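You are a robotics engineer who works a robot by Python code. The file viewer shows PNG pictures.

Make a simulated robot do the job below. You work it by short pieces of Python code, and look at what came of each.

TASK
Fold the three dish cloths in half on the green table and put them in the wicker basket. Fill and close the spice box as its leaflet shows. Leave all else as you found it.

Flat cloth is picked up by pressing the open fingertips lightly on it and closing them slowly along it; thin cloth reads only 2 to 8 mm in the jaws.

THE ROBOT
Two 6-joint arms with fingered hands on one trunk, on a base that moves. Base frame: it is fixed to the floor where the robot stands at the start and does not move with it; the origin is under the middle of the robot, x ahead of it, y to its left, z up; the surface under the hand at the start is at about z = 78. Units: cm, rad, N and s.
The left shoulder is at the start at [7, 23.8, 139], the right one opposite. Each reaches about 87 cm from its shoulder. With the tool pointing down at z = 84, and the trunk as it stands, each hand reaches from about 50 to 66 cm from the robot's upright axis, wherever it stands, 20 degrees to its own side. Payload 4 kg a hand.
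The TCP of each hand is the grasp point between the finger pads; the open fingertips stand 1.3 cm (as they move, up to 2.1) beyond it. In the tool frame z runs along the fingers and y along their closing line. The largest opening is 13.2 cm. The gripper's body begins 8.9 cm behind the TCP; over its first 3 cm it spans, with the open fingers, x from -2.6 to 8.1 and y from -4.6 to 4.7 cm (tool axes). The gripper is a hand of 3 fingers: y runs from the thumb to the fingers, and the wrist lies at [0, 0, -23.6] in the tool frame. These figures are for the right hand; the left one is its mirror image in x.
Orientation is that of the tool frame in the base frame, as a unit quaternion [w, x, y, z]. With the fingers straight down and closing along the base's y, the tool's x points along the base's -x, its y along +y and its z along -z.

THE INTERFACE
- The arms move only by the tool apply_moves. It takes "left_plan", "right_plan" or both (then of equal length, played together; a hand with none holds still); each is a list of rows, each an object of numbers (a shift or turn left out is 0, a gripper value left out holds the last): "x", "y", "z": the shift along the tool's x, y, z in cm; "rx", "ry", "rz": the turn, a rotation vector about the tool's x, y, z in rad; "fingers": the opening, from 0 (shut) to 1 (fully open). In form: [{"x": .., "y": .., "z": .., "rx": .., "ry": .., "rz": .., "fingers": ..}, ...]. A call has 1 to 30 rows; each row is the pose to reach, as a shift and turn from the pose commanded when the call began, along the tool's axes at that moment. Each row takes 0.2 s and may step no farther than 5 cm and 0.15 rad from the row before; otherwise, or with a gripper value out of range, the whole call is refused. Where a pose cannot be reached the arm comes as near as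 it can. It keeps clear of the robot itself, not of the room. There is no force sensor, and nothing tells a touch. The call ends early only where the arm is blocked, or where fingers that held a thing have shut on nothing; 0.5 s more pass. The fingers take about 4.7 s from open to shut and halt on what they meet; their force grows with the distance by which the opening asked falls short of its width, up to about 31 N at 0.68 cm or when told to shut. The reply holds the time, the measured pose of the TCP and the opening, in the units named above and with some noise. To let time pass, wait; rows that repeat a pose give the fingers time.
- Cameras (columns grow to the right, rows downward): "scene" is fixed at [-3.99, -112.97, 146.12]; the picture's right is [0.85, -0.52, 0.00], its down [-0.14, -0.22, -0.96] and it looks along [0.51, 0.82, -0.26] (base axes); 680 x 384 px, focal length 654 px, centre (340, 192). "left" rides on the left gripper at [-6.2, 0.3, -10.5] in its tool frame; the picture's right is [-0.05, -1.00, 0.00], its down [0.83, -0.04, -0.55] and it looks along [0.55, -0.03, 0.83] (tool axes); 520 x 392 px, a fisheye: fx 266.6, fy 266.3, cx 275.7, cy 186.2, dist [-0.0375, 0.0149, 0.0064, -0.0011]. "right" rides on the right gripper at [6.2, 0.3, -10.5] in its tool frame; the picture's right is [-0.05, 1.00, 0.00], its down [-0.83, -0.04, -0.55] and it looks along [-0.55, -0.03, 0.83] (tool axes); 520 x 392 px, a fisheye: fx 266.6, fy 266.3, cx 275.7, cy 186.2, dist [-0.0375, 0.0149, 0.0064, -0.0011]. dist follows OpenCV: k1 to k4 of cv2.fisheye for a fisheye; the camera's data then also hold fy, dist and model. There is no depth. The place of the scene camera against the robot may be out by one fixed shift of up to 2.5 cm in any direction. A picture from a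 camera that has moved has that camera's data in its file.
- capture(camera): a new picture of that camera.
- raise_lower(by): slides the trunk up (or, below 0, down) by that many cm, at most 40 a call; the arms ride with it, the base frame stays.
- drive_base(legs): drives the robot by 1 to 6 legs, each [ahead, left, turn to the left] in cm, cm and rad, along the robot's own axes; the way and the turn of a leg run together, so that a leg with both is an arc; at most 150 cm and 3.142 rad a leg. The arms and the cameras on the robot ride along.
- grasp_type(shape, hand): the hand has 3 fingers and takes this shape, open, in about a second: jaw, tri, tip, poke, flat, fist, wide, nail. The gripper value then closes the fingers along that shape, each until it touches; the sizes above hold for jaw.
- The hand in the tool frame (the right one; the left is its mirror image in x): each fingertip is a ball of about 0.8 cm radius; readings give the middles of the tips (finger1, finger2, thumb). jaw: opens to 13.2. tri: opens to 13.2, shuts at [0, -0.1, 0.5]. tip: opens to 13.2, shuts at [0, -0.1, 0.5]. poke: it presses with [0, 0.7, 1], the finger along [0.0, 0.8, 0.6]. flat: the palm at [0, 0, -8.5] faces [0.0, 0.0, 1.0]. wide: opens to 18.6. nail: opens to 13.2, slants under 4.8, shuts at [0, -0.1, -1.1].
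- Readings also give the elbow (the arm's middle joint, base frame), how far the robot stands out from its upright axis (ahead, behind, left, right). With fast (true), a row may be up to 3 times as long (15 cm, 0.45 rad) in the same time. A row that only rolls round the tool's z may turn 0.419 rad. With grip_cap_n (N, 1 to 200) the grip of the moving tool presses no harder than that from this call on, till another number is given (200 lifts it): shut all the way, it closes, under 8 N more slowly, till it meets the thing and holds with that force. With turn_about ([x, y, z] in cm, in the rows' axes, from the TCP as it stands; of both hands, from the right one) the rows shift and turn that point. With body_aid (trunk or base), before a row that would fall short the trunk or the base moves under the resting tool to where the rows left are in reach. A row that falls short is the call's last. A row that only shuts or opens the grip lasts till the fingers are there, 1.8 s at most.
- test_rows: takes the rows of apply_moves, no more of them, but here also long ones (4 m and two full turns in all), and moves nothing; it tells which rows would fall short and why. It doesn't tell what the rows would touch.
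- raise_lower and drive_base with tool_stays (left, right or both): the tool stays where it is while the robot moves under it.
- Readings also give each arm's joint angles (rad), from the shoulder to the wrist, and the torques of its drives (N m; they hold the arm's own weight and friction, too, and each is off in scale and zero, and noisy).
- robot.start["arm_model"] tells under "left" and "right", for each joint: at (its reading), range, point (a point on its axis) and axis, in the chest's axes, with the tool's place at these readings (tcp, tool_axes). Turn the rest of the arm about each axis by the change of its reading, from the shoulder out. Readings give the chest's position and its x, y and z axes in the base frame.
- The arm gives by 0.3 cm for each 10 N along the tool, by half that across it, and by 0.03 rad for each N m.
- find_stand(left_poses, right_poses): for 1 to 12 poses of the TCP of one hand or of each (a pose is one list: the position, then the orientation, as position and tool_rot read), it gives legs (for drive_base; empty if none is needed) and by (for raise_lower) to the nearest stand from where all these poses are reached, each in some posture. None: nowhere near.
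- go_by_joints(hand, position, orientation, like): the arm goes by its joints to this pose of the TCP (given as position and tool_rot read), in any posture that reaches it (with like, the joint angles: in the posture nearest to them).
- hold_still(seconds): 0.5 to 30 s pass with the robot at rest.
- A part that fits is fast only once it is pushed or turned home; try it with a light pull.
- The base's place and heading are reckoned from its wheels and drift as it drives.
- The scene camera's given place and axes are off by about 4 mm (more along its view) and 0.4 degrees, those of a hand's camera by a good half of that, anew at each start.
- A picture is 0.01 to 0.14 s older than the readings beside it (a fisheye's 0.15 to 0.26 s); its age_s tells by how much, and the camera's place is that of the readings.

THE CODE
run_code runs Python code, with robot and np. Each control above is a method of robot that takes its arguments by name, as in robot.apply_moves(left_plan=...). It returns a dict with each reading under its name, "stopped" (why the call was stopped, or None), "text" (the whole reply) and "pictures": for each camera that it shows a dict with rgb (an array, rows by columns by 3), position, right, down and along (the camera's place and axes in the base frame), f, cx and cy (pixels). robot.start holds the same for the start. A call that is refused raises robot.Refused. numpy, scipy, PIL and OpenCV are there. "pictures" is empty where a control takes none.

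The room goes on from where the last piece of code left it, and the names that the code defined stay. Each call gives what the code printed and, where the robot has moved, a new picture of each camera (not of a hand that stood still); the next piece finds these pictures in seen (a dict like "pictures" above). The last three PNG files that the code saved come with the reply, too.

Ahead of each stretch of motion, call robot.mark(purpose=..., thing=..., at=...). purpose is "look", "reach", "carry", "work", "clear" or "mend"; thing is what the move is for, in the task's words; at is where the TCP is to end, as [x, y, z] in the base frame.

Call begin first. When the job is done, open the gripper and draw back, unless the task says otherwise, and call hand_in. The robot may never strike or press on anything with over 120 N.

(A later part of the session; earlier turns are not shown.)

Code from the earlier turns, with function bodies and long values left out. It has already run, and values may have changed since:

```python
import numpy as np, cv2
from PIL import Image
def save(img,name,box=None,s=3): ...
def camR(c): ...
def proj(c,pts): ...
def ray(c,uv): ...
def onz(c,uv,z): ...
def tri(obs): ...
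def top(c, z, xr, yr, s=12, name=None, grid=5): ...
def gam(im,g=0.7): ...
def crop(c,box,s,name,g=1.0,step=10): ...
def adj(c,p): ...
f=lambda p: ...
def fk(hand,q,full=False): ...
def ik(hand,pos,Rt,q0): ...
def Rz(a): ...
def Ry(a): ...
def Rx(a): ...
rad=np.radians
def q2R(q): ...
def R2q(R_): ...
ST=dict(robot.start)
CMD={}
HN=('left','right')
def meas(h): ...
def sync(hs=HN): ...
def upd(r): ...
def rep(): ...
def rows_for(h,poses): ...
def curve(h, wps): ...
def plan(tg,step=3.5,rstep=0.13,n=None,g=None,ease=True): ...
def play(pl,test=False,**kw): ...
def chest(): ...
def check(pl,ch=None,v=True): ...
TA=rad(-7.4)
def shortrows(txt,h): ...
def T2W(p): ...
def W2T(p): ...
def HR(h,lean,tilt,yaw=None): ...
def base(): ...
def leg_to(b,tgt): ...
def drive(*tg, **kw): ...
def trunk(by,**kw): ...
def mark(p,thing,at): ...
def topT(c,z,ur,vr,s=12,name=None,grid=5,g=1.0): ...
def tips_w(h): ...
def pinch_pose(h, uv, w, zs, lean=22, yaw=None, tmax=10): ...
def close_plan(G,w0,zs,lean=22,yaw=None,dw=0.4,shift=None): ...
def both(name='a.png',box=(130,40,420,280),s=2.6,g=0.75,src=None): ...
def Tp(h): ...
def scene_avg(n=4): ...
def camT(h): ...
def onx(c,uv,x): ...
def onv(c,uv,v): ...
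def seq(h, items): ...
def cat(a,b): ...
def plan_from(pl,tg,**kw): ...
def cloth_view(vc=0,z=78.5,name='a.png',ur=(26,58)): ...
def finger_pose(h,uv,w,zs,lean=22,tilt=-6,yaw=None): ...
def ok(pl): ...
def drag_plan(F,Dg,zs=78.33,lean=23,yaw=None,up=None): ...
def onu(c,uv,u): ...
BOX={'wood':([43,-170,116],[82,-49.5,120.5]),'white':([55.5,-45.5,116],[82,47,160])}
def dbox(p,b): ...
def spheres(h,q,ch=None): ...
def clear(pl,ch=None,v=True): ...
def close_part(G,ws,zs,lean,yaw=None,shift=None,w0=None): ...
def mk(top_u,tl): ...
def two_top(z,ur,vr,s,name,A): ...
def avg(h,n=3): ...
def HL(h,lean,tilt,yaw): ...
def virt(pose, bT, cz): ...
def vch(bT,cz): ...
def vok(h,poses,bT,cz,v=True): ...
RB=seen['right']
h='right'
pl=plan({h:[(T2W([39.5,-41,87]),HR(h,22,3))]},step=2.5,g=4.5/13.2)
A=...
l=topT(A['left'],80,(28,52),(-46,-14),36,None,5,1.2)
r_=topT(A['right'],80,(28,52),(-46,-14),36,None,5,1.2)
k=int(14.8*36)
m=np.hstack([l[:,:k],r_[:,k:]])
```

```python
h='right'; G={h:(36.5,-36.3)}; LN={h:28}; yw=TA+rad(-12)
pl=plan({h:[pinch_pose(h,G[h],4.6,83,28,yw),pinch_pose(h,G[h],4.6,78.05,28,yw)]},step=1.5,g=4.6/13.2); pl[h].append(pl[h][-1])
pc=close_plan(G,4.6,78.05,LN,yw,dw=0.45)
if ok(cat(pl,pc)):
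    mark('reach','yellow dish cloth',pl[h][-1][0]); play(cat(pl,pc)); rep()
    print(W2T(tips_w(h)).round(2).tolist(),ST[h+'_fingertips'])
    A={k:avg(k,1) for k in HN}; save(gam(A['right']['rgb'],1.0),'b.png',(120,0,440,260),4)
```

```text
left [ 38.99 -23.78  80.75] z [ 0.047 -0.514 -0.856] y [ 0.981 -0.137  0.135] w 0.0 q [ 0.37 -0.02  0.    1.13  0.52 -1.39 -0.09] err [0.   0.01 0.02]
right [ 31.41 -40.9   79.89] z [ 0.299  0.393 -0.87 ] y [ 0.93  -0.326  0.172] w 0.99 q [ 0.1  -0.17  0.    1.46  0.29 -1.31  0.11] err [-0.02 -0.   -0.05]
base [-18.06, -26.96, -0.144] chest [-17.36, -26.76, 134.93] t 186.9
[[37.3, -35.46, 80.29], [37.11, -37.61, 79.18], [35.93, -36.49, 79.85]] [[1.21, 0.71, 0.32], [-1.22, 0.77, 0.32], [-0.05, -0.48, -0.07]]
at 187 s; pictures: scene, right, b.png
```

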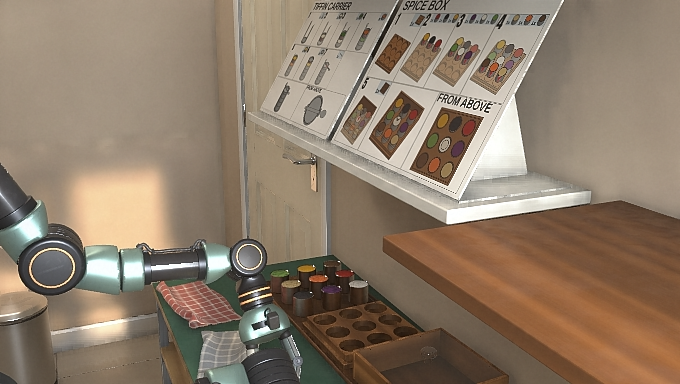

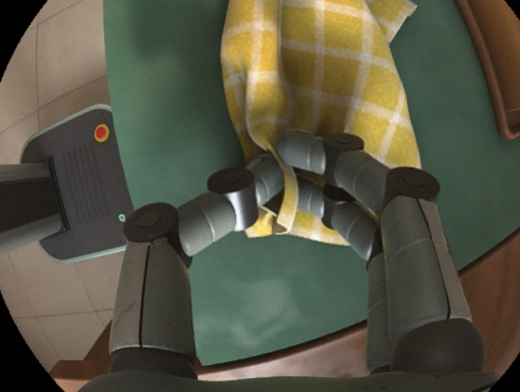

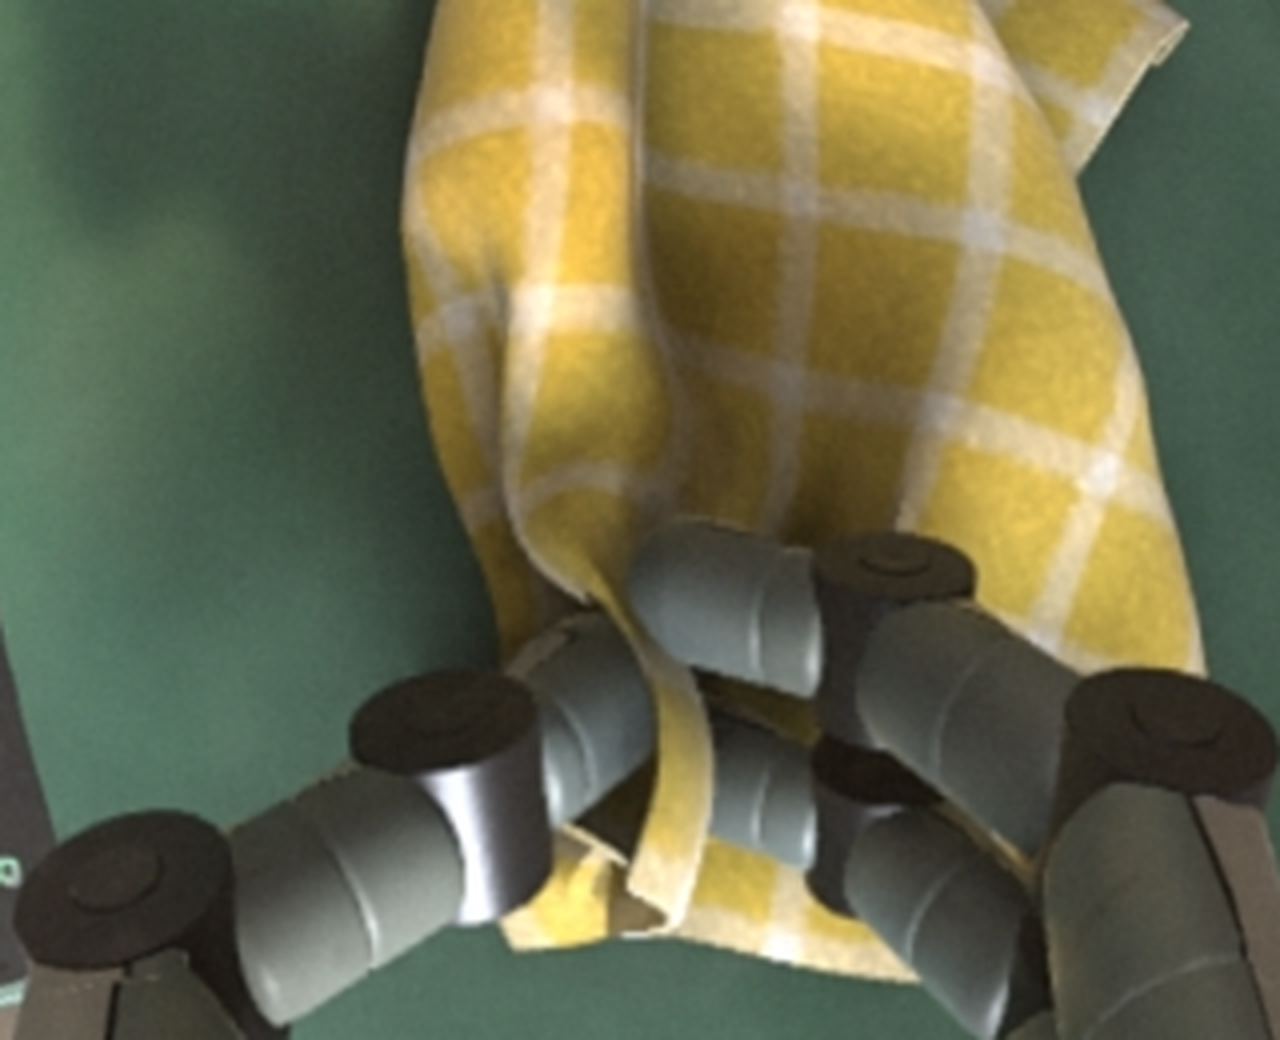

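```python
V={'left':-20.0,'right':-39.2}
tg={'left':[(T2W([40,-19,86]),HR('left',30,8)),(T2W([36,-19.8,92]),HR('left',30,10)),(T2W([32,V['left'],96.5]),HR('left',30,14))],
    'right':[(T2W([37,-37.5,86]),HR('right',28,9,TA+rad(-7))),(T2W([35,-38.8,92]),HR('right',28,10)),(T2W([32,V['right'],96.5]),HR('right',28,14))]}
pl=plan(tg,step=1.6,g=0); clear(pl)
if ok(pl):
    mark('work','yellow dish cloth',pl['right'][-1][0]); play(pl); rep()
    A={k:avg(k,1) for k in HN}; both('a.png',(150,0,400,260),3,1.0,A); crop(scene_avg(),(120,250,330,384),6,'b.png',0.9,20)
```

```text
left 16 worst [0.004 0.   ] min [ 0.06 -0.13  0.    1.15  0.41 -1.83 -0.08] max [ 0.37 -0.02  0.    2.03  0.51 -1.4   0.1 ]
right 16 worst [0.004 0.   ] min [ 0.08 -0.17  0.    1.47  0.29 -1.85  0.06] max [ 0.17 -0.11  0.    2.02  0.38 -1.33  0.11]
{('right', 'wood'): 8.3}
left [ 29.12 -23.87  96.5 ] z [ 0.14  -0.518 -0.844] y [ 0.963 -0.127  0.238] w 0.0 q [ 0.06 -0.13  0.    2.04  0.4  -1.84  0.1 ] err [-0.04  0.08  0.  ]
right [ 26.65 -42.98  96.52] z [ 0.27   0.439 -0.857] y [ 0.963 -0.127  0.239] w 0.9 q [ 0.08 -0.13  0.    2.03  0.38 -1.86  0.08] err [-0.03  0.01  0.02]
base [-18.06, -26.96, -0.144] chest [-17.42, -26.77, 134.93] t 191.3
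at 192 s; pictures: scene, right, left, a.png, b.png
```

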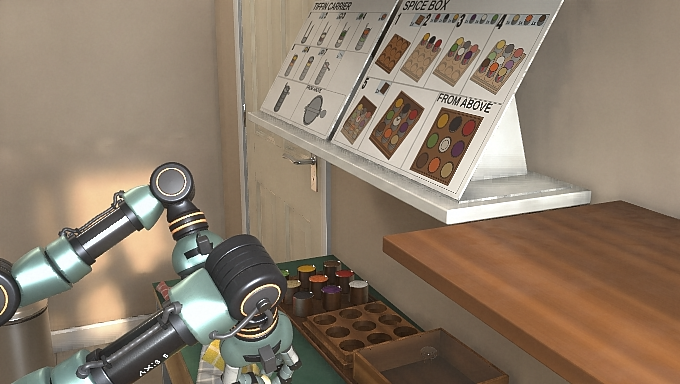

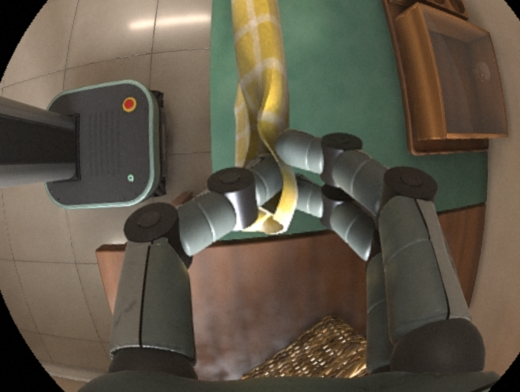

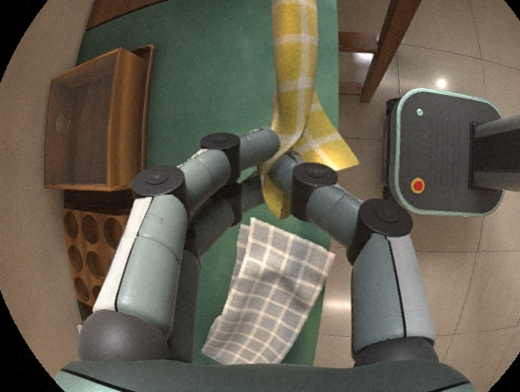

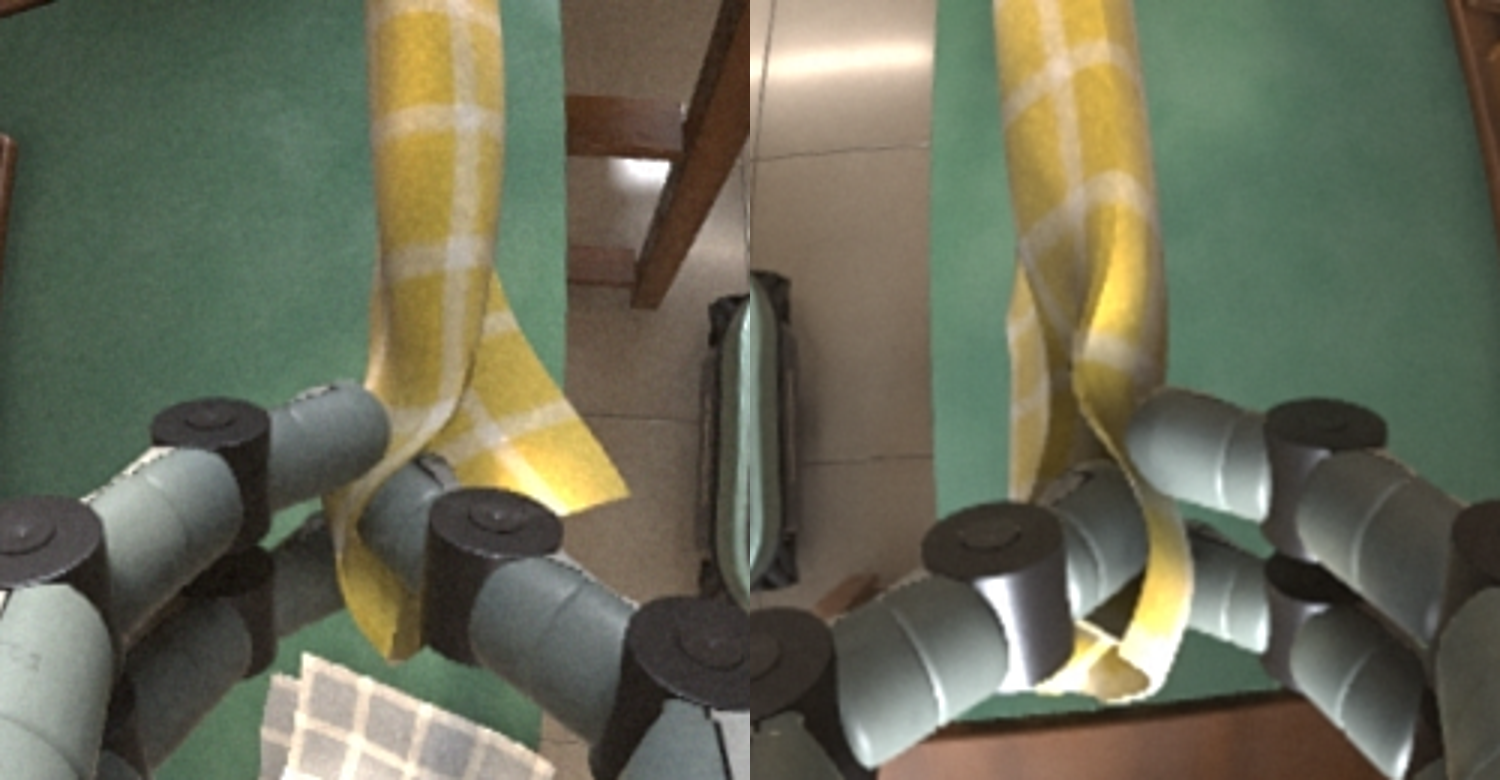

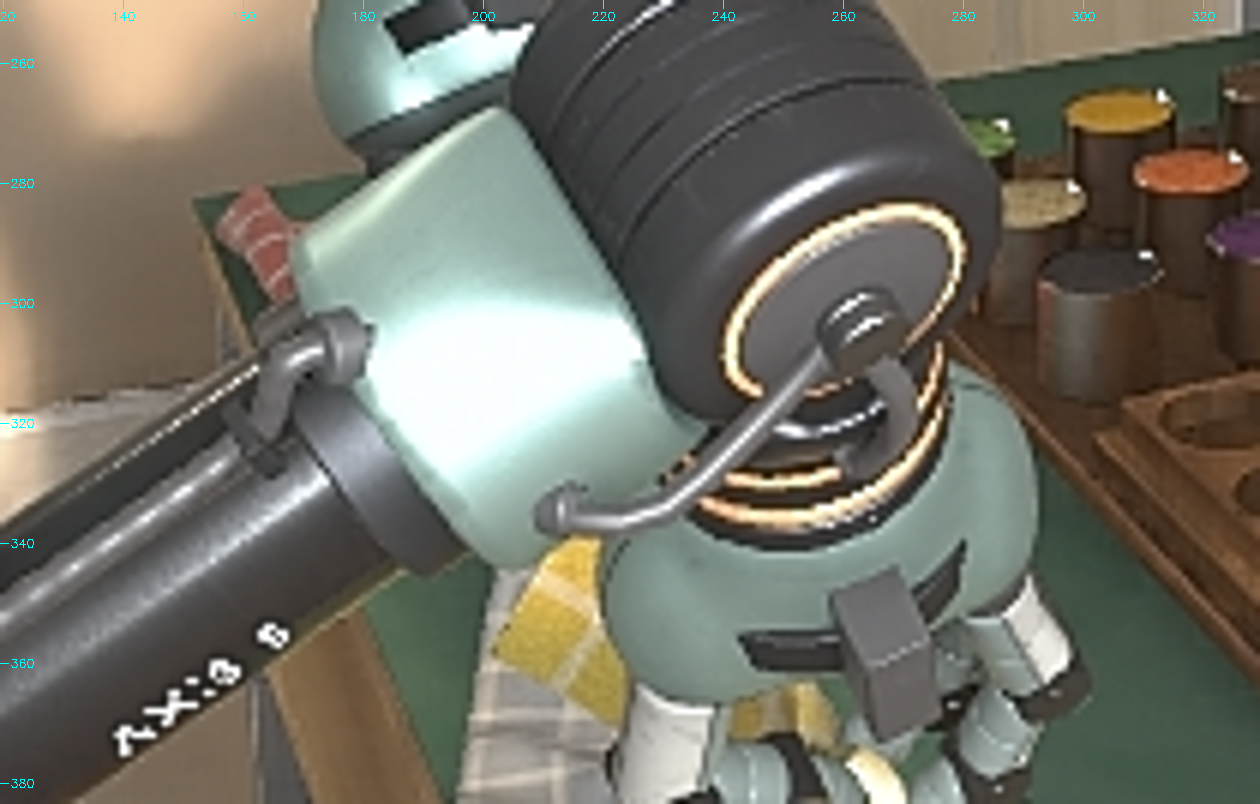

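```python
way=[(32.3,93.8,12,30),(36,90,9,29),(42.5,84.8,5,26),(48.8,80.7,2,24)]
pl=plan({h:[(T2W([u,V[h],z]),HR(h,l,t)) for u,z,t,l in way] for h in HN},step=1.5,g=0); clear(pl)
if ok(pl):
    mark('work','yellow dish cloth',pl['right'][-1][0]); play(pl); rep()
    A=cloth_view(-29.5,78.5,ur=(26,58))
```

```text
left 20 worst [0.136 0.003] min [ 0.06 -0.12  0.    0.19  0.37 -1.81 -0.13] max [ 0.94 -0.07  0.    2.01  0.42 -1.1   0.09]
right 20 worst [0.606 0.007] min [ 0.08 -0.12  0.    0.3   0.38 -1.83 -0.12] max [ 0.89 -0.07  0.    2.    0.45 -1.16  0.08]
{('left', 'white'): 11.6, ('right', 'wood'): 6.1, ('right', 'white'): 11.6}
1 right hand would fall short: row 20 (row 20: the arm is stretched; short by 0.4 cm and 0.0 rad; the last pose is in reach with the trunk moved by -15.0 cm; with body_aid the robot looks for a place from which the rows are in reach)
right fingertips at the last pose, as now bent (base frame): [[44.2, -44.0, 81.0], [44.1, -46.2, 80.0], [42.9, -45.1, 80.7]]
at 192 s; pictures: scene
```

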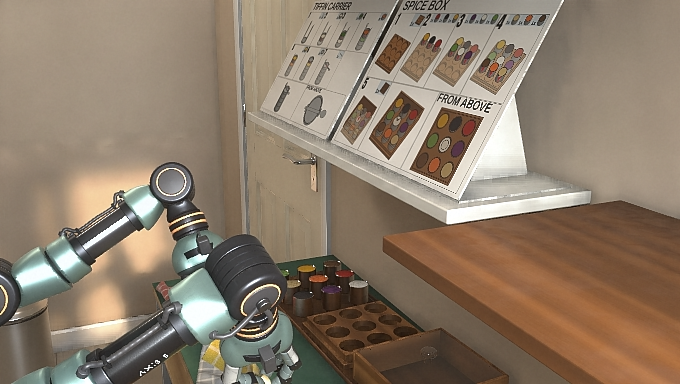

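```python
way=[(32.3,93.8,12,30),(36,90,10,29),(42.5,84.8,8,26),(48.6,80.7,7,22)]
pl=plan({h:[(T2W([u,V[h],z]),HR(h,l,t)) for u,z,t,l in way] for h in HN},step=1.5,g=0); clear(pl)
if ok(pl):
    mark('work','yellow dish cloth',pl['right'][-1][0]); play(pl); rep()
    A=cloth_view(-29.5,78.5,ur=(26,58))
```

```text
left 20 worst [0.002 0.   ] min [ 0.06 -0.12  0.    0.64  0.33 -1.81 -0.05] max [ 0.7  -0.09  0.    2.01  0.42 -1.21  0.09]
right 20 worst [0.003 0.   ] min [ 0.08 -0.12  0.    0.59  0.34 -1.83 -0.09] max [ 0.73 -0.08  0.    2.    0.45 -1.2   0.08]
{('right', 'wood'): 6.6}
left [ 45.64 -26.06  80.64] z [ 0.062 -0.388 -0.919] y [ 0.984 -0.13   0.121] w 0.0 q [ 0.68 -0.09  0.    0.69  0.33 -1.23 -0.05] err [ 0.02  0.03 -0.06]
right [ 43.23 -45.13  80.68] z [ 0.165  0.356 -0.92 ] y [ 0.983 -0.133  0.125] w 0.9 q [ 0.7  -0.09  0.    0.65  0.33 -1.22 -0.07] err [ 0.08  0.   -0.02]
base [-18.06, -26.96, -0.144] chest [-17.23, -26.8, 134.93] t 196.1
at 196 s; pictures: scene, right, left, a.png
```

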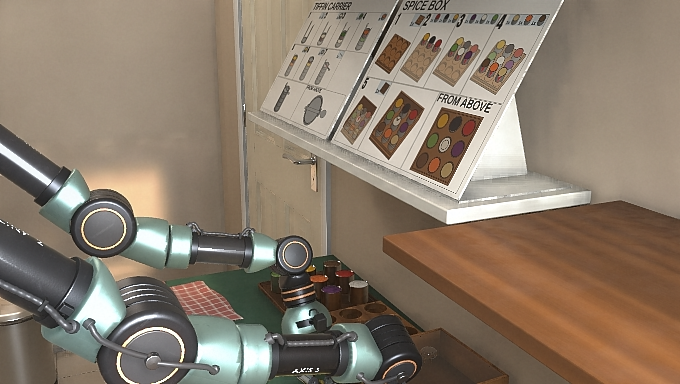

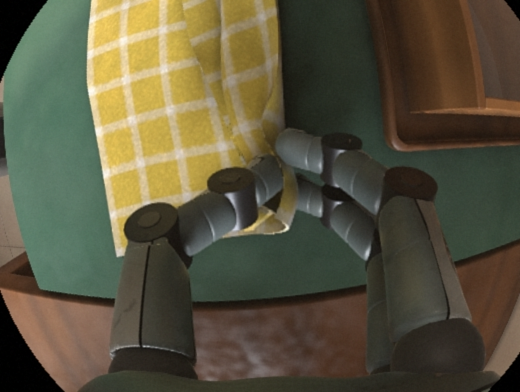

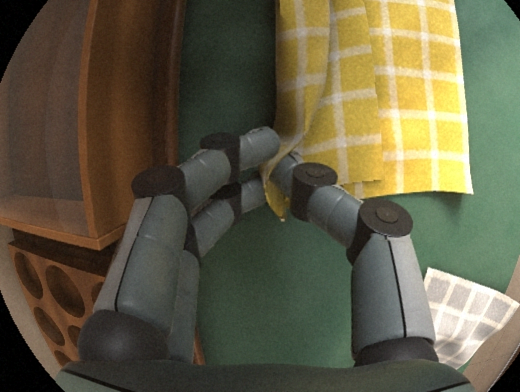

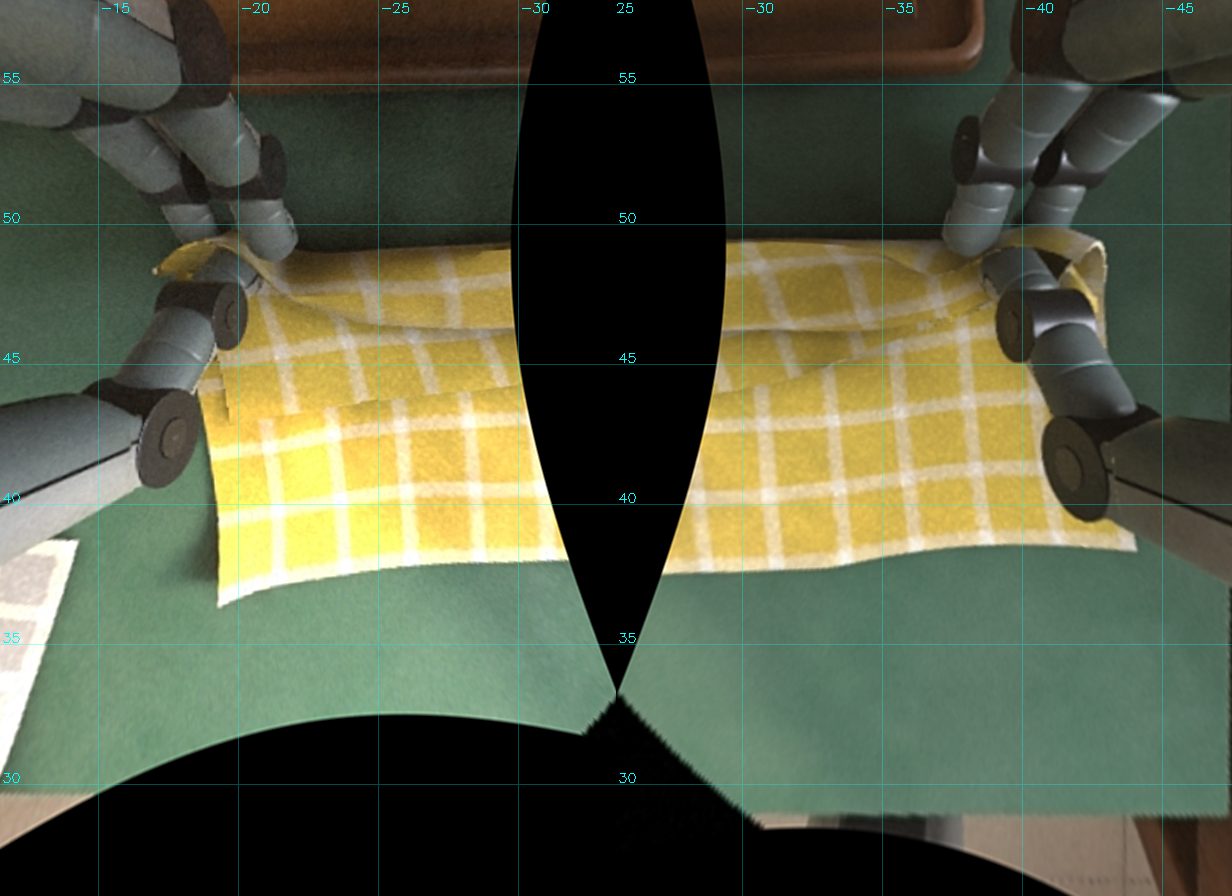

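```python
pl={h:seq(h,[((0,0,0.1),None,1.5),((-0.1,0,0.2),None,2.5),((-0.3,0,0.4),None,3.5),((-0.6,0,0.8),None,4),((-0.8,0,1.8),None,4)]) for h in HN}
pl=plan_from(pl,{h:[(T2W([47,V[h],85]),HR(h,22,7)),(T2W([43,V[h],86.5]),HR(h,22,5))] for h in HN},step=2,g=4/13.2)
clear(pl)
if ok(pl):
    mark('clear','yellow dish cloth',pl['right'][-1][0]); play(pl); rep()
    A=cloth_view(-29.5,78.6,ur=(28,58))
```

```text
left 10 worst [0.005 0.   ] min [ 0.44 -0.12  0.    0.67  0.27 -1.59 -0.05] max [ 0.69 -0.09  0.    1.26  0.32 -1.23  0.06]
right 10 worst [0.001 0.   ] min [ 0.45 -0.11  0.    0.62  0.28 -1.59 -0.08] max [ 0.71 -0.09  0.    1.24  0.33 -1.22  0.04]
{('left', 'white'): 10.7, ('right', 'wood'): 5.0, ('right', 'white'): 10.6}
left [ 40.07 -25.29  86.5 ] z [ 0.031 -0.38  -0.924] y [ 0.988 -0.127  0.085] w 4.03 q [ 0.43 -0.12  0.    1.27  0.26 -1.59  0.06] err [0.   0.08 0.  ]
right [ 37.63 -44.44  86.54] z [ 0.13   0.361 -0.923] y [ 0.988 -0.129  0.089] w 3.93 q [ 0.45 -0.12  0.    1.25  0.28 -1.59  0.04] err [ 0.04 -0.03  0.04]
base [-18.06, -26.96, -0.144] chest [-17.31, -26.8, 134.93] t 199.2
at 199 s; pictures: scene, right, left, a.png
```

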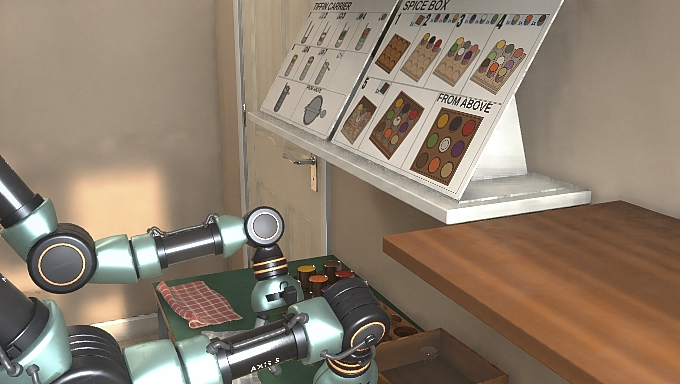

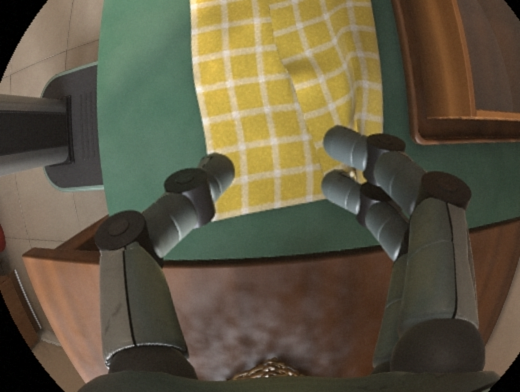

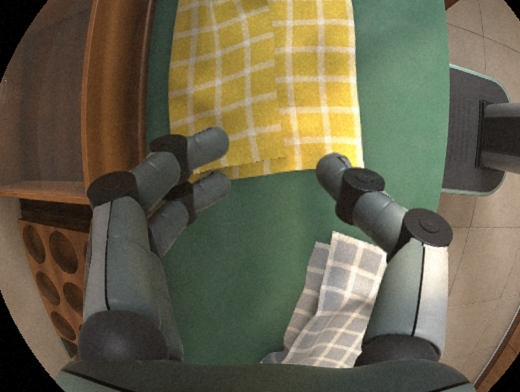

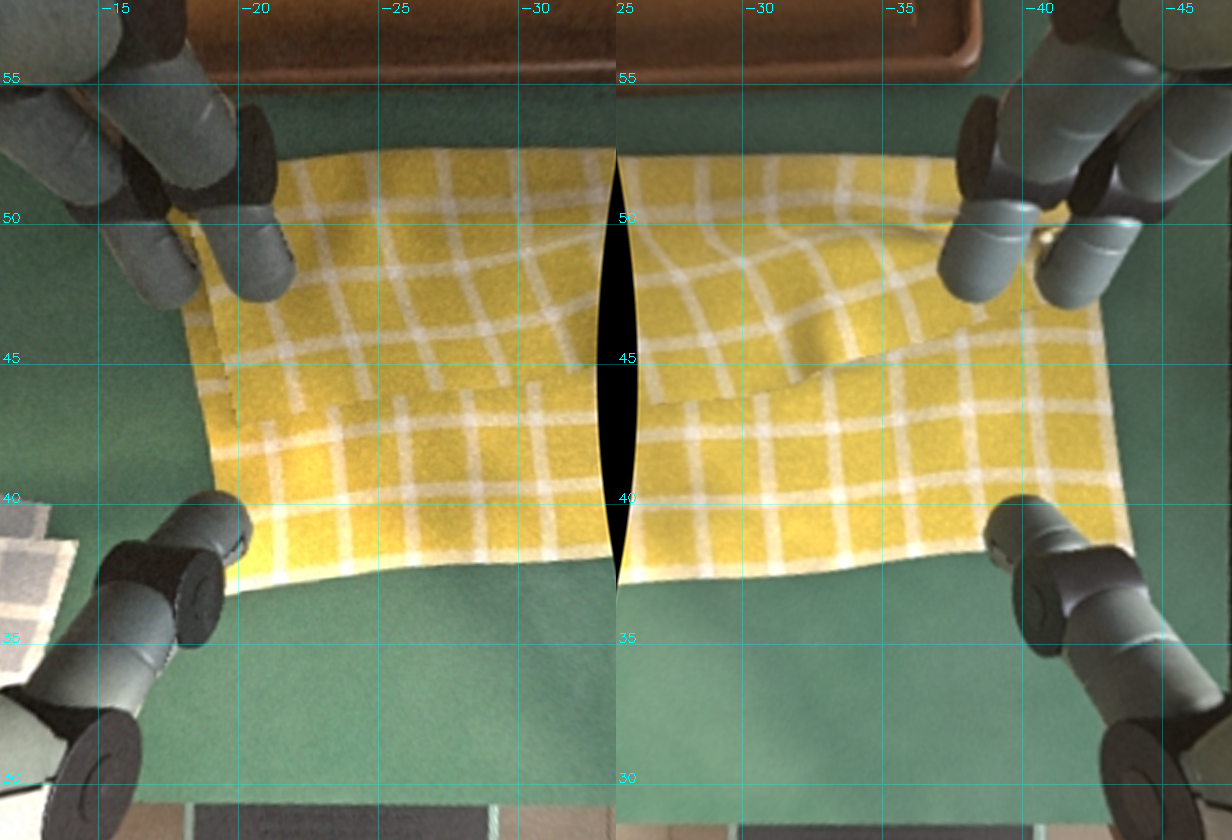

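```python
F={'left':(44.5,-22.4),'right':(47.9,-38.6)}; Dg={'left':(-6.1,0.6),'right':(-8.2,0.0)}
pl=drag_plan(F,Dg,zs=78.33,lean=25,up={h:(T2W([41,V[h],86.5]),HR(h,23,3)) for h in HN})
clear(pl)
if ok(pl):
    mark('work','yellow dish cloth',T2W([37,-38,80.3])); play(pl); rep()
    A=cloth_view(-29.5,78.6,ur=(28,58))
```

```text
left 34 worst [0.004 0.   ] min [ 0.32 -0.17  0.    0.77  0.27 -1.68  0.06] max [ 0.61 -0.12  0.    1.36  0.34 -1.45  0.11]
right 34 worst [117.42    1.995] min [ 0.49 -0.4   0.    0.03  0.29 -2.01 -3.  ] max [ 2.97 -0.09  0.    1.15  1.69 -1.16  0.04]
{('right', 'wood'): 5.3, ('right', 'white'): 10.4}
left [ 41.11 -25.7   86.46] z [-0.002 -0.391 -0.92 ] y [ 0.991 -0.126  0.052] w 4.05 q [ 0.5  -0.11  0.    1.17  0.3  -1.59  0.07] err [ 3.03 -0.59 -0.04]
right [ 39.58 -44.69  86.81] z [ 0.096  0.38  -0.92 ] y [ 0.99  -0.132  0.048] w 3.93 q [ 0.55 -0.1   0.    1.09  0.31 -1.58  0.04] err [ 3.97 -0.54  0.31]
base [-18.06, -26.96, -0.144] chest [-17.25, -26.81, 134.9] t 205.6
at 206 s; pictures: scene, right, left, a.png
```

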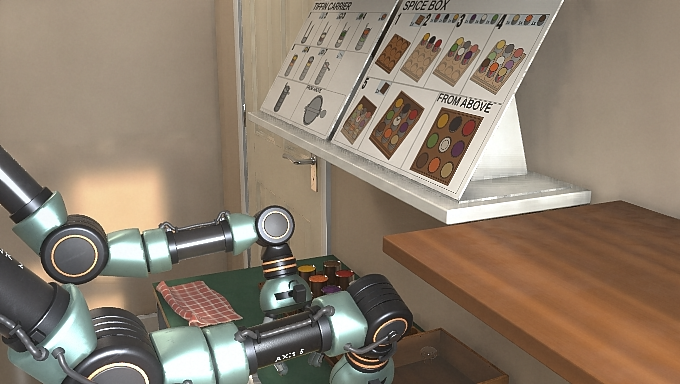

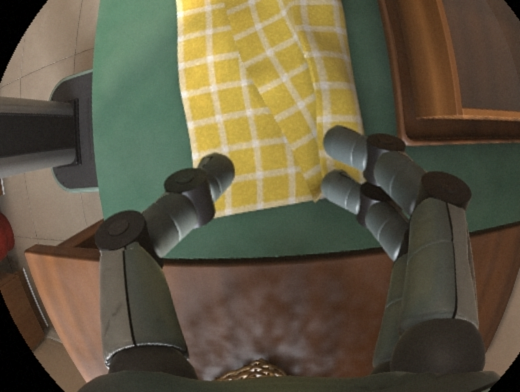

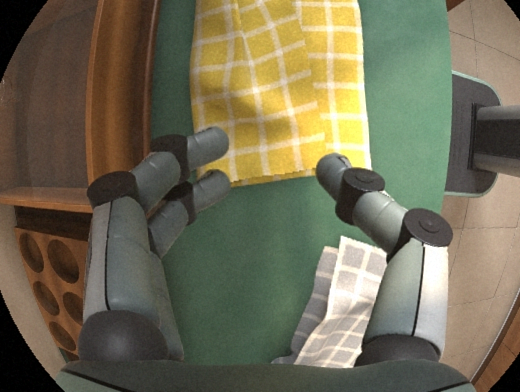

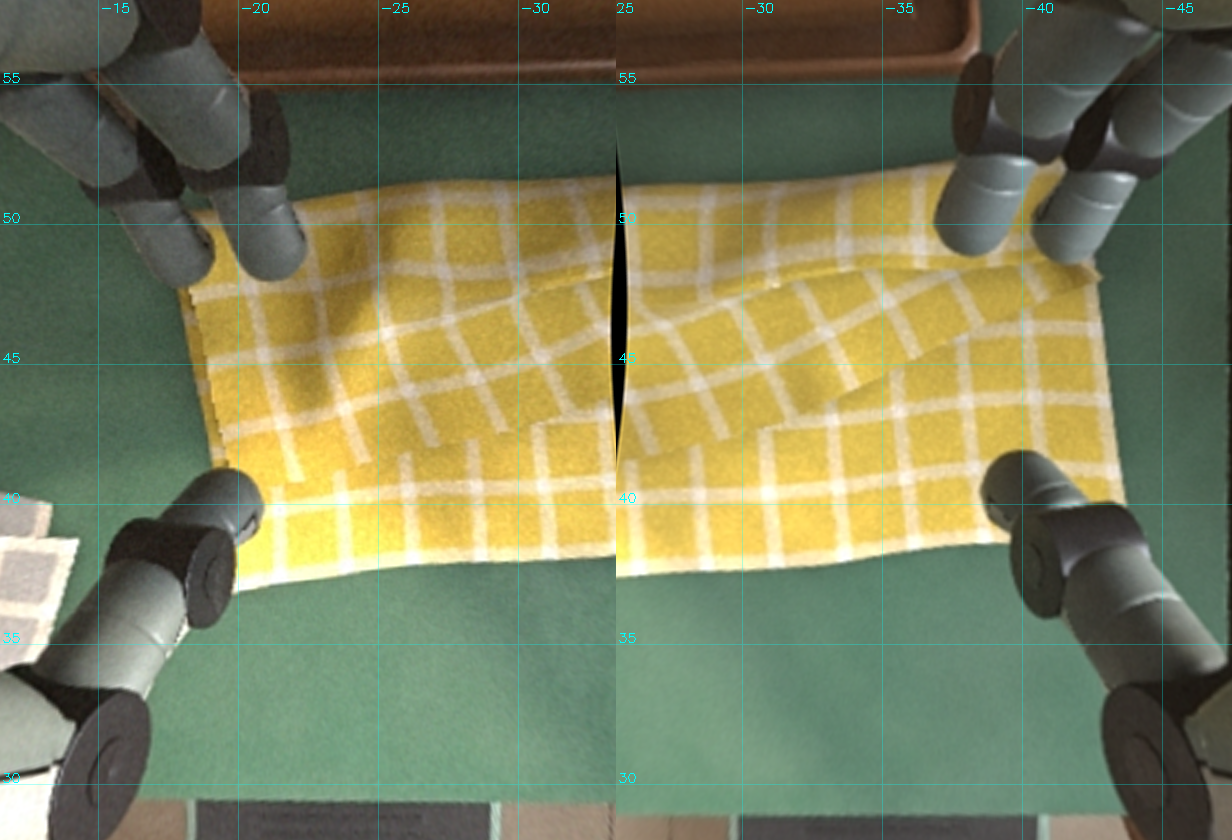

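```python
def play(pl,test=False,tol=1.2,**kw):
    N=len(next(iter(pl.values()))); k=int(np.ceil(N/30)); m=int(np.ceil(N/k)); r=None
    for i in range(0,N,m):
        args={h+'_plan':rows_for(h,p[i:i+m]) for h,p in pl.items()}
        r=upd(robot.apply_moves(**args,**kw))
        for h,p in pl.items(): CMD[h]=(np.array(p[i:i+m][-1][0]),p[i:i+m][-1][1])
        off=max(np.linalg.norm(meas(h)[0]-CMD[h][0]) for h in pl)
        if r.get('stopped') or off>tol or 'short' in r['text']:
            print('ENDED EARLY, off by',round(off,2),[l for l in r['text'].split('\n') if 'short' in l or 'stop' in l])
            sync(pl.keys()); r['early']=True; break
    return r
sync()
def drag_plan(F,Dg,zs=78.33,lean=23,yaw=None,up=None,tilt=0):
    ln=lambda h: lean if np.isscalar(lean) else lean[h]
    fp=lambda h,uv,z: finger_pose(h,uv,4,z,ln(h),tilt,yaw)
    pl=plan({h:[fp(h,F[h],zs+2),fp(h,F[h],zs)] for h in F},step=1.7)
    pl={h:pl[h]+[pl[h][-1]] for h in pl}
    pl=plan_from(pl,{h:[fp(h,np.add(F[h],Dg[h]),zs)] for h in F},step=0.75)
    pl={h:pl[h]+[pl[h][-1]] for h in pl}
    if up: pl=plan_from(pl,{h:[(pl[h][-1][0]+[0,0,2],pl[h][-1][1]),up[h]] for h in F},step=2.2)
    return pl
F={'left':(42.0,-22.3),'right':(47.0,-37.2)}; Dg={'left':(-3.6,0.6),'right':(-7.5,0.2)}
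pl=drag_plan(F,Dg,zs=78.33,lean={'left':29,'right':28},up={h:(T2W([40,V[h],86.5]),HR(h,24,3)) for h in HN})
clear(pl)
if ok(pl):
    mark('work','yellow dish cloth',T2W([37,-36,80.3])); play(pl); rep()
    A=cloth_view(-29.5,78.6,ur=(28,58))
```

```text
left 29 worst [0.001 0.   ] min [ 0.25 -0.14  0.    1.09  0.3  -1.65  0.02] max [ 0.48 -0.11  0.    1.41  0.4  -1.46  0.08]
right 29 worst [0.004 0.   ] min [ 0.3  -0.14  0.    0.7   0.32 -1.65 -0.05] max [ 0.64 -0.1   0.    1.37  0.42 -1.34  0.05]
{('left', 'white'): 11.8, ('right', 'wood'): 4.9, ('right', 'white'): 10.1}
left [ 37.07 -25.02  86.59] z [-0.008 -0.411 -0.912] y [ 0.99  -0.131  0.05 ] w 4.07 q [ 0.36 -0.12  0.    1.38  0.31 -1.66  0.07] err [-0.02 -0.03  0.09]
right [ 34.65 -43.97  86.48] z [ 0.107  0.398 -0.911] y [ 0.99  -0.131  0.059] w 3.96 q [ 0.36 -0.11  0.    1.36  0.32 -1.65  0.05] err [ 0.03  0.06 -0.02]
base [-18.06, -26.96, -0.144] chest [-17.29, -26.81, 134.9] t 211.8
at 212 s; pictures: scene, right, left, a.png
```

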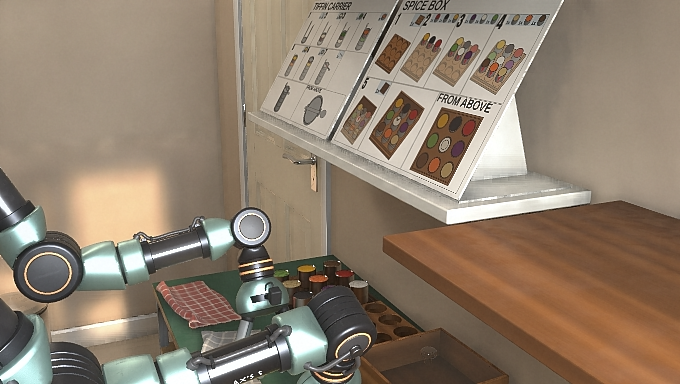

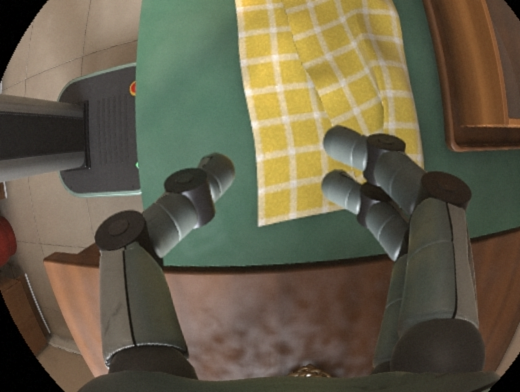

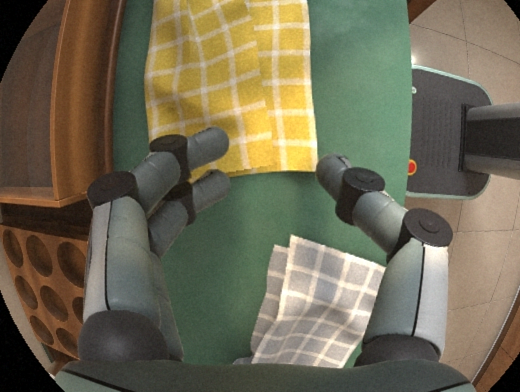

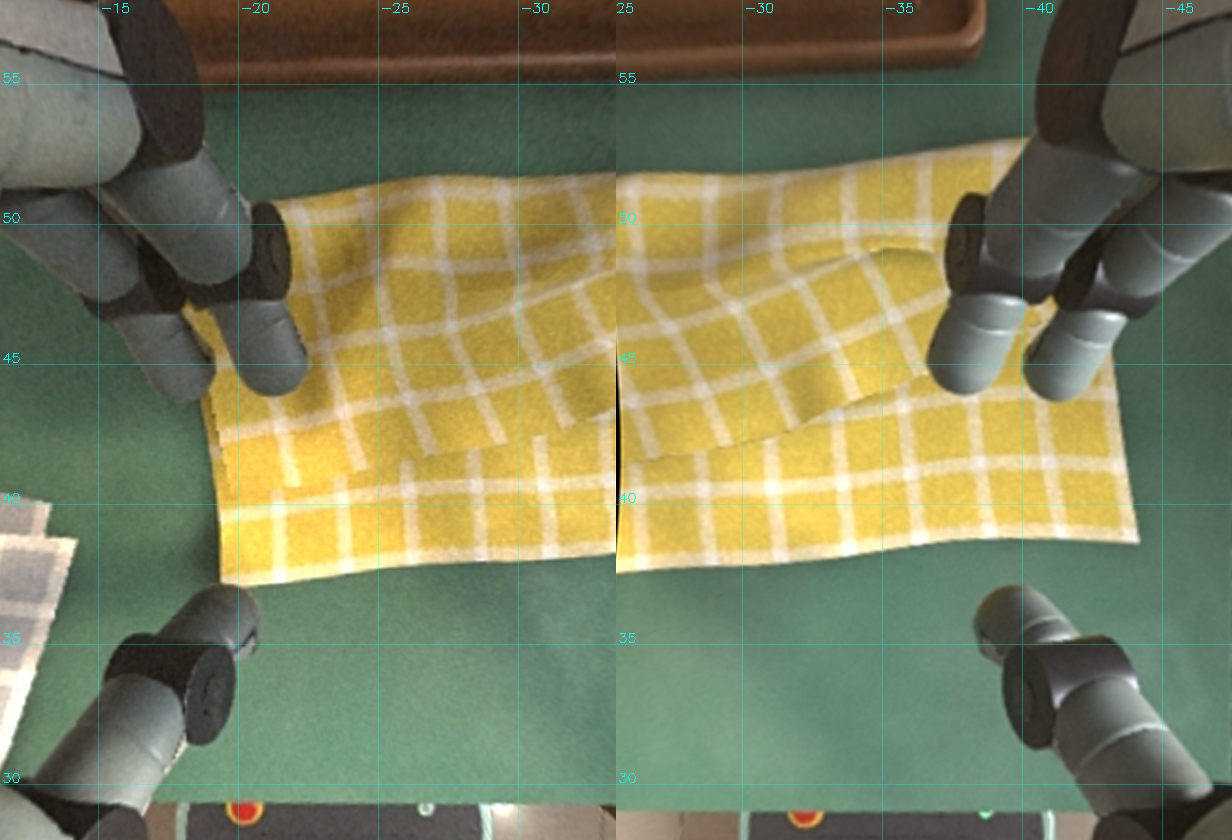

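```python
F={'left':(42.3,-22.3),'right':(46.5,-36.8)}; Dg={'left':(-3.7,0.5),'right':(-6.6,0.6)}
pl=drag_plan(F,Dg,zs=78.1,lean={'left':29,'right':28},up={h:(T2W([39,V[h],86.5]),HR(h,25,3)) for h in HN})
clear(pl)
if ok(pl):
    mark('mend','yellow dish cloth',T2W([37,-36,80.1])); play(pl); rep()
    A=cloth_view(-29.5,78.6,ur=(28,58))
```

```text
left 26 worst [0.002 0.   ] min [ 0.25 -0.14  0.    1.06  0.31 -1.66  0.01] max [ 0.4  -0.11  0.    1.42  0.4  -1.45  0.07]
right 26 worst [0.004 0.   ] min [ 0.31 -0.16  0.    0.73  0.32 -1.66 -0.04] max [ 0.62 -0.1   0.    1.39  0.41 -1.34  0.05]
{('right', 'wood'): 5.8}
left [ 36.05 -24.89  86.53] z [-0.007 -0.427 -0.904] y [ 0.99  -0.131  0.054] w 4.07 q [ 0.32 -0.11  0.    1.42  0.33 -1.66  0.07] err [-0.05 -0.03  0.03]
right [ 33.63 -43.92  86.55] z [ 0.103  0.41  -0.906] y [ 0.99  -0.127  0.054] w 3.96 q [ 0.33 -0.1   0.    1.4   0.34 -1.67  0.05] err [ 0.   -0.02  0.05]
base [-18.06, -26.96, -0.144] chest [-17.32, -26.8, 134.9] t 217.5
at 217 s; pictures: scene, right, left, a.png
```

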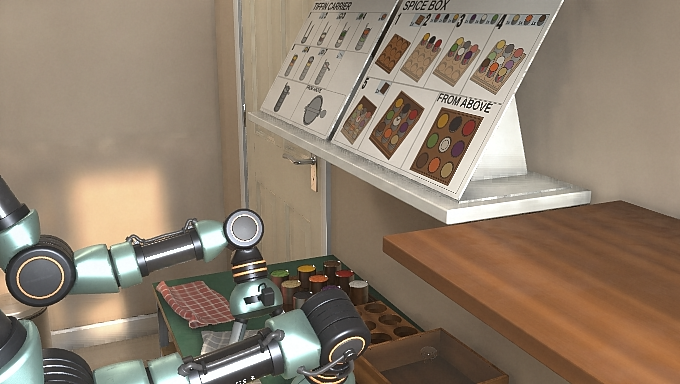

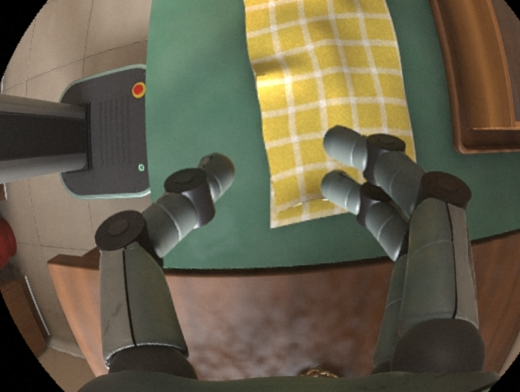

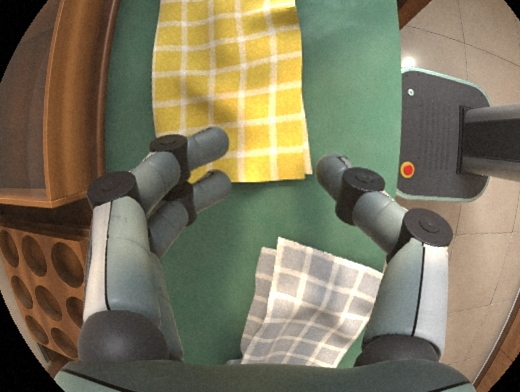

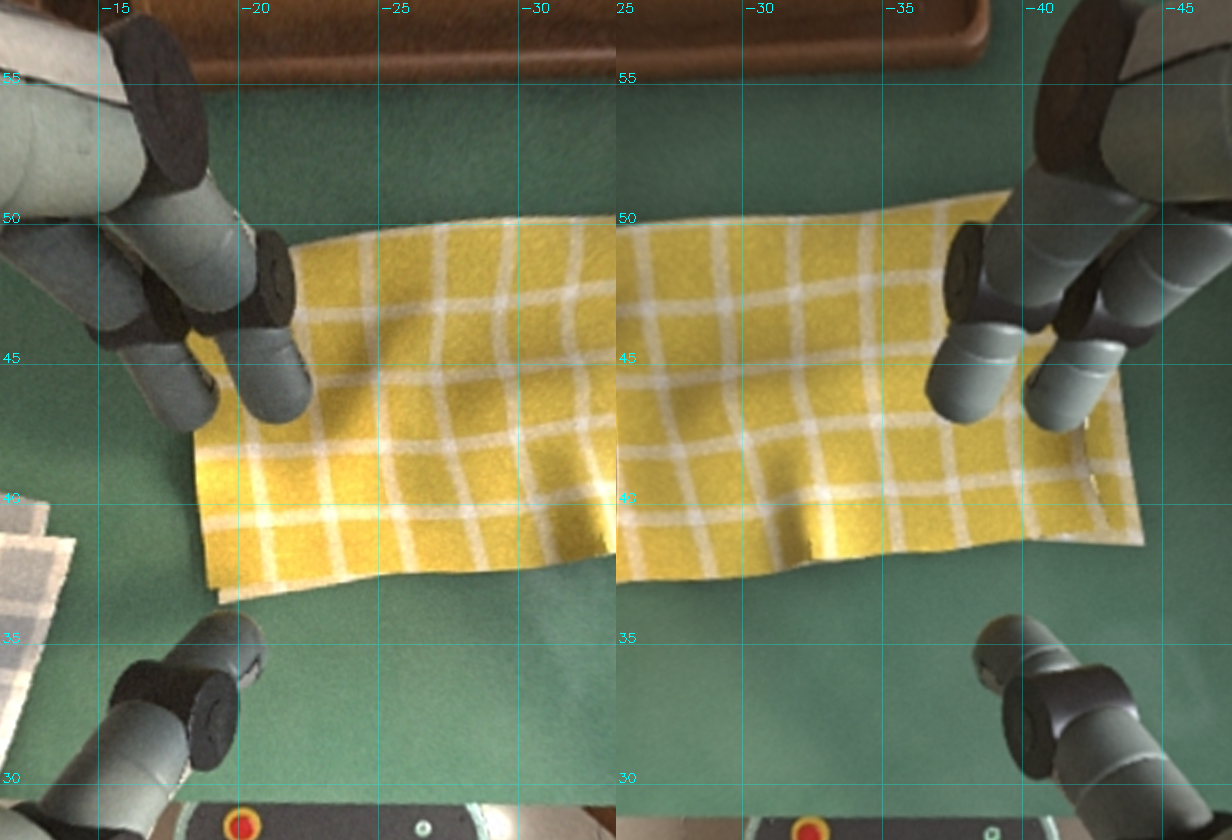

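```python
G={'left':(47.6,-20.5),'right':(49.6,-39.8)}
pl=plan({h:[pinch_pose(h,G[h],4,88,18)] for h in HN},step=2.5); clear(pl)
if ok(pl):
    mark('reach','yellow dish cloth',pinch_pose('right',G['right'],4,83,18)[0]); play(pl); trunk(-5); rep()
    A=cloth_view(-29.5,79,ur=(32,60))
```

```text
left 6 worst [0. 0.] min [ 0.36 -0.15  0.    1.06  0.19 -1.65  0.08] max [ 0.63 -0.11  0.    1.37  0.31 -1.58  0.09]
right 6 worst [0.001 0.   ] min [ 0.38 -0.11  0.    0.89  0.22 -1.66  0.05] max [ 0.73 -0.1   0.    1.34  0.33 -1.53  0.05]
{('left', 'white'): 6.8, ('right', 'wood'): 1.3, ('right', 'white'): 5.0}
left [ 44.53 -26.37  84.52] z [ 0.035 -0.319 -0.947] y [ 0.987 -0.135  0.082] w 4.07 q [ 0.62 -0.15  0.    1.09  0.19 -1.6   0.09] err [0. 0. 0.]
right [ 44.07 -45.98  84.57] z [ 0.12   0.295 -0.948] y [ 0.988 -0.125  0.086] w 3.96 q [ 0.71 -0.12  0.    0.93  0.22 -1.54  0.04] err [0. 0. 0.]
base [-18.06, -26.96, -0.144] chest [-17.27, -26.81, 129.86] t 220.4
at 220 s; pictures: scene, right, left, a.png
```

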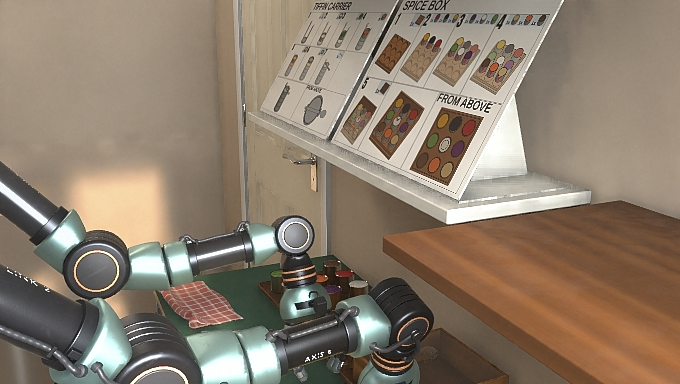

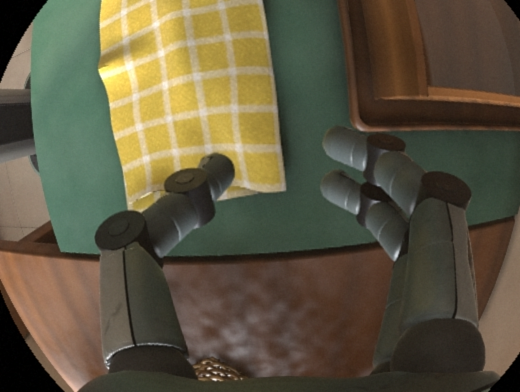

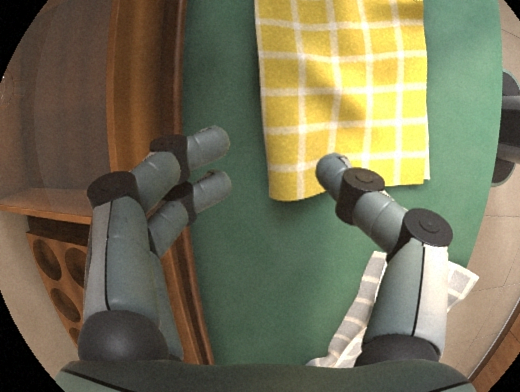

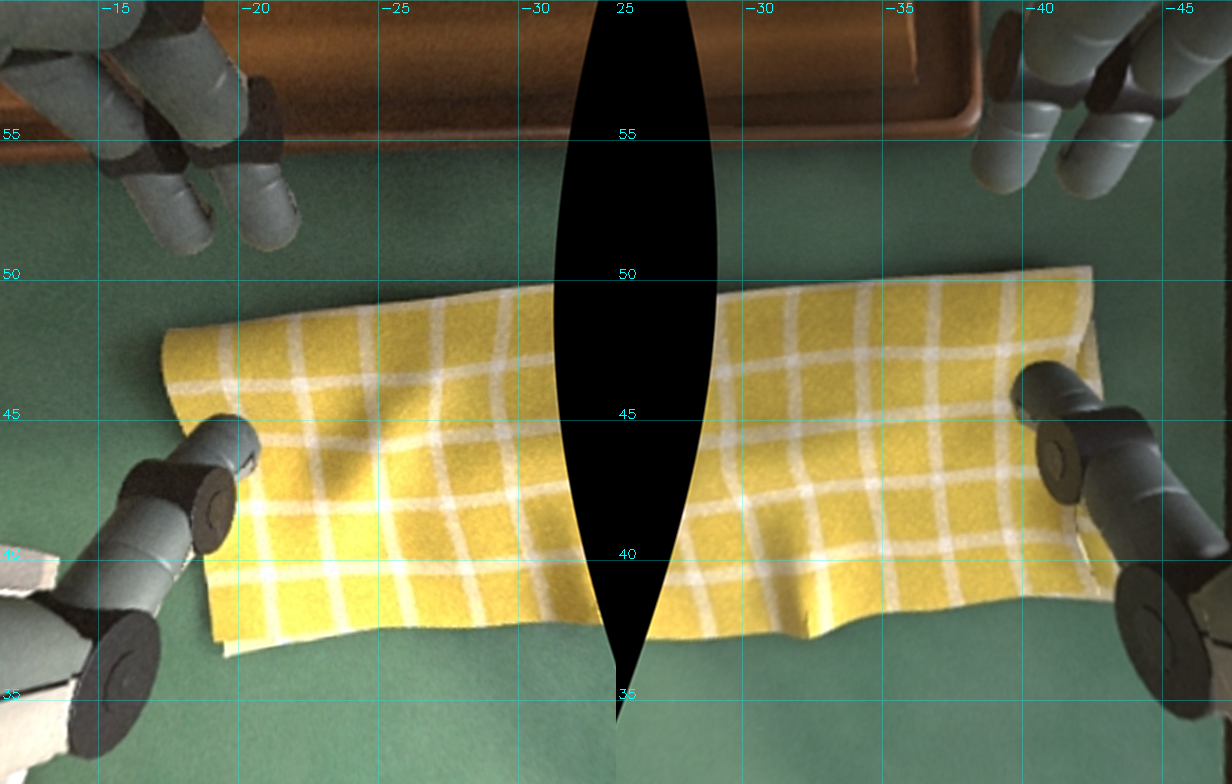

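```python
print(BOX)
rep()
```

```text
{'wood': ([43, -170, 117], [82, -50.5, 121]), 'white': ([55.5, -46.5, 117.5], [82, 47, 160])}
left [ 44.53 -26.37  84.52] z [ 0.035 -0.319 -0.947] y [ 0.987 -0.135  0.082] w 4.07 q [ 0.62 -0.15  0.    1.09  0.19 -1.6   0.09] err [0. 0. 0.]
right [ 44.07 -45.98  84.57] z [ 0.12   0.295 -0.948] y [ 0.988 -0.125  0.086] w 3.96 q [ 0.71 -0.12  0.    0.93  0.22 -1.54  0.04] err [0. 0. 0.]
base [-18.06, -26.96, -0.144] chest [-17.27, -26.81, 129.86] t 220.4
at 220 s; pictures: none, as the robot has not moved
```

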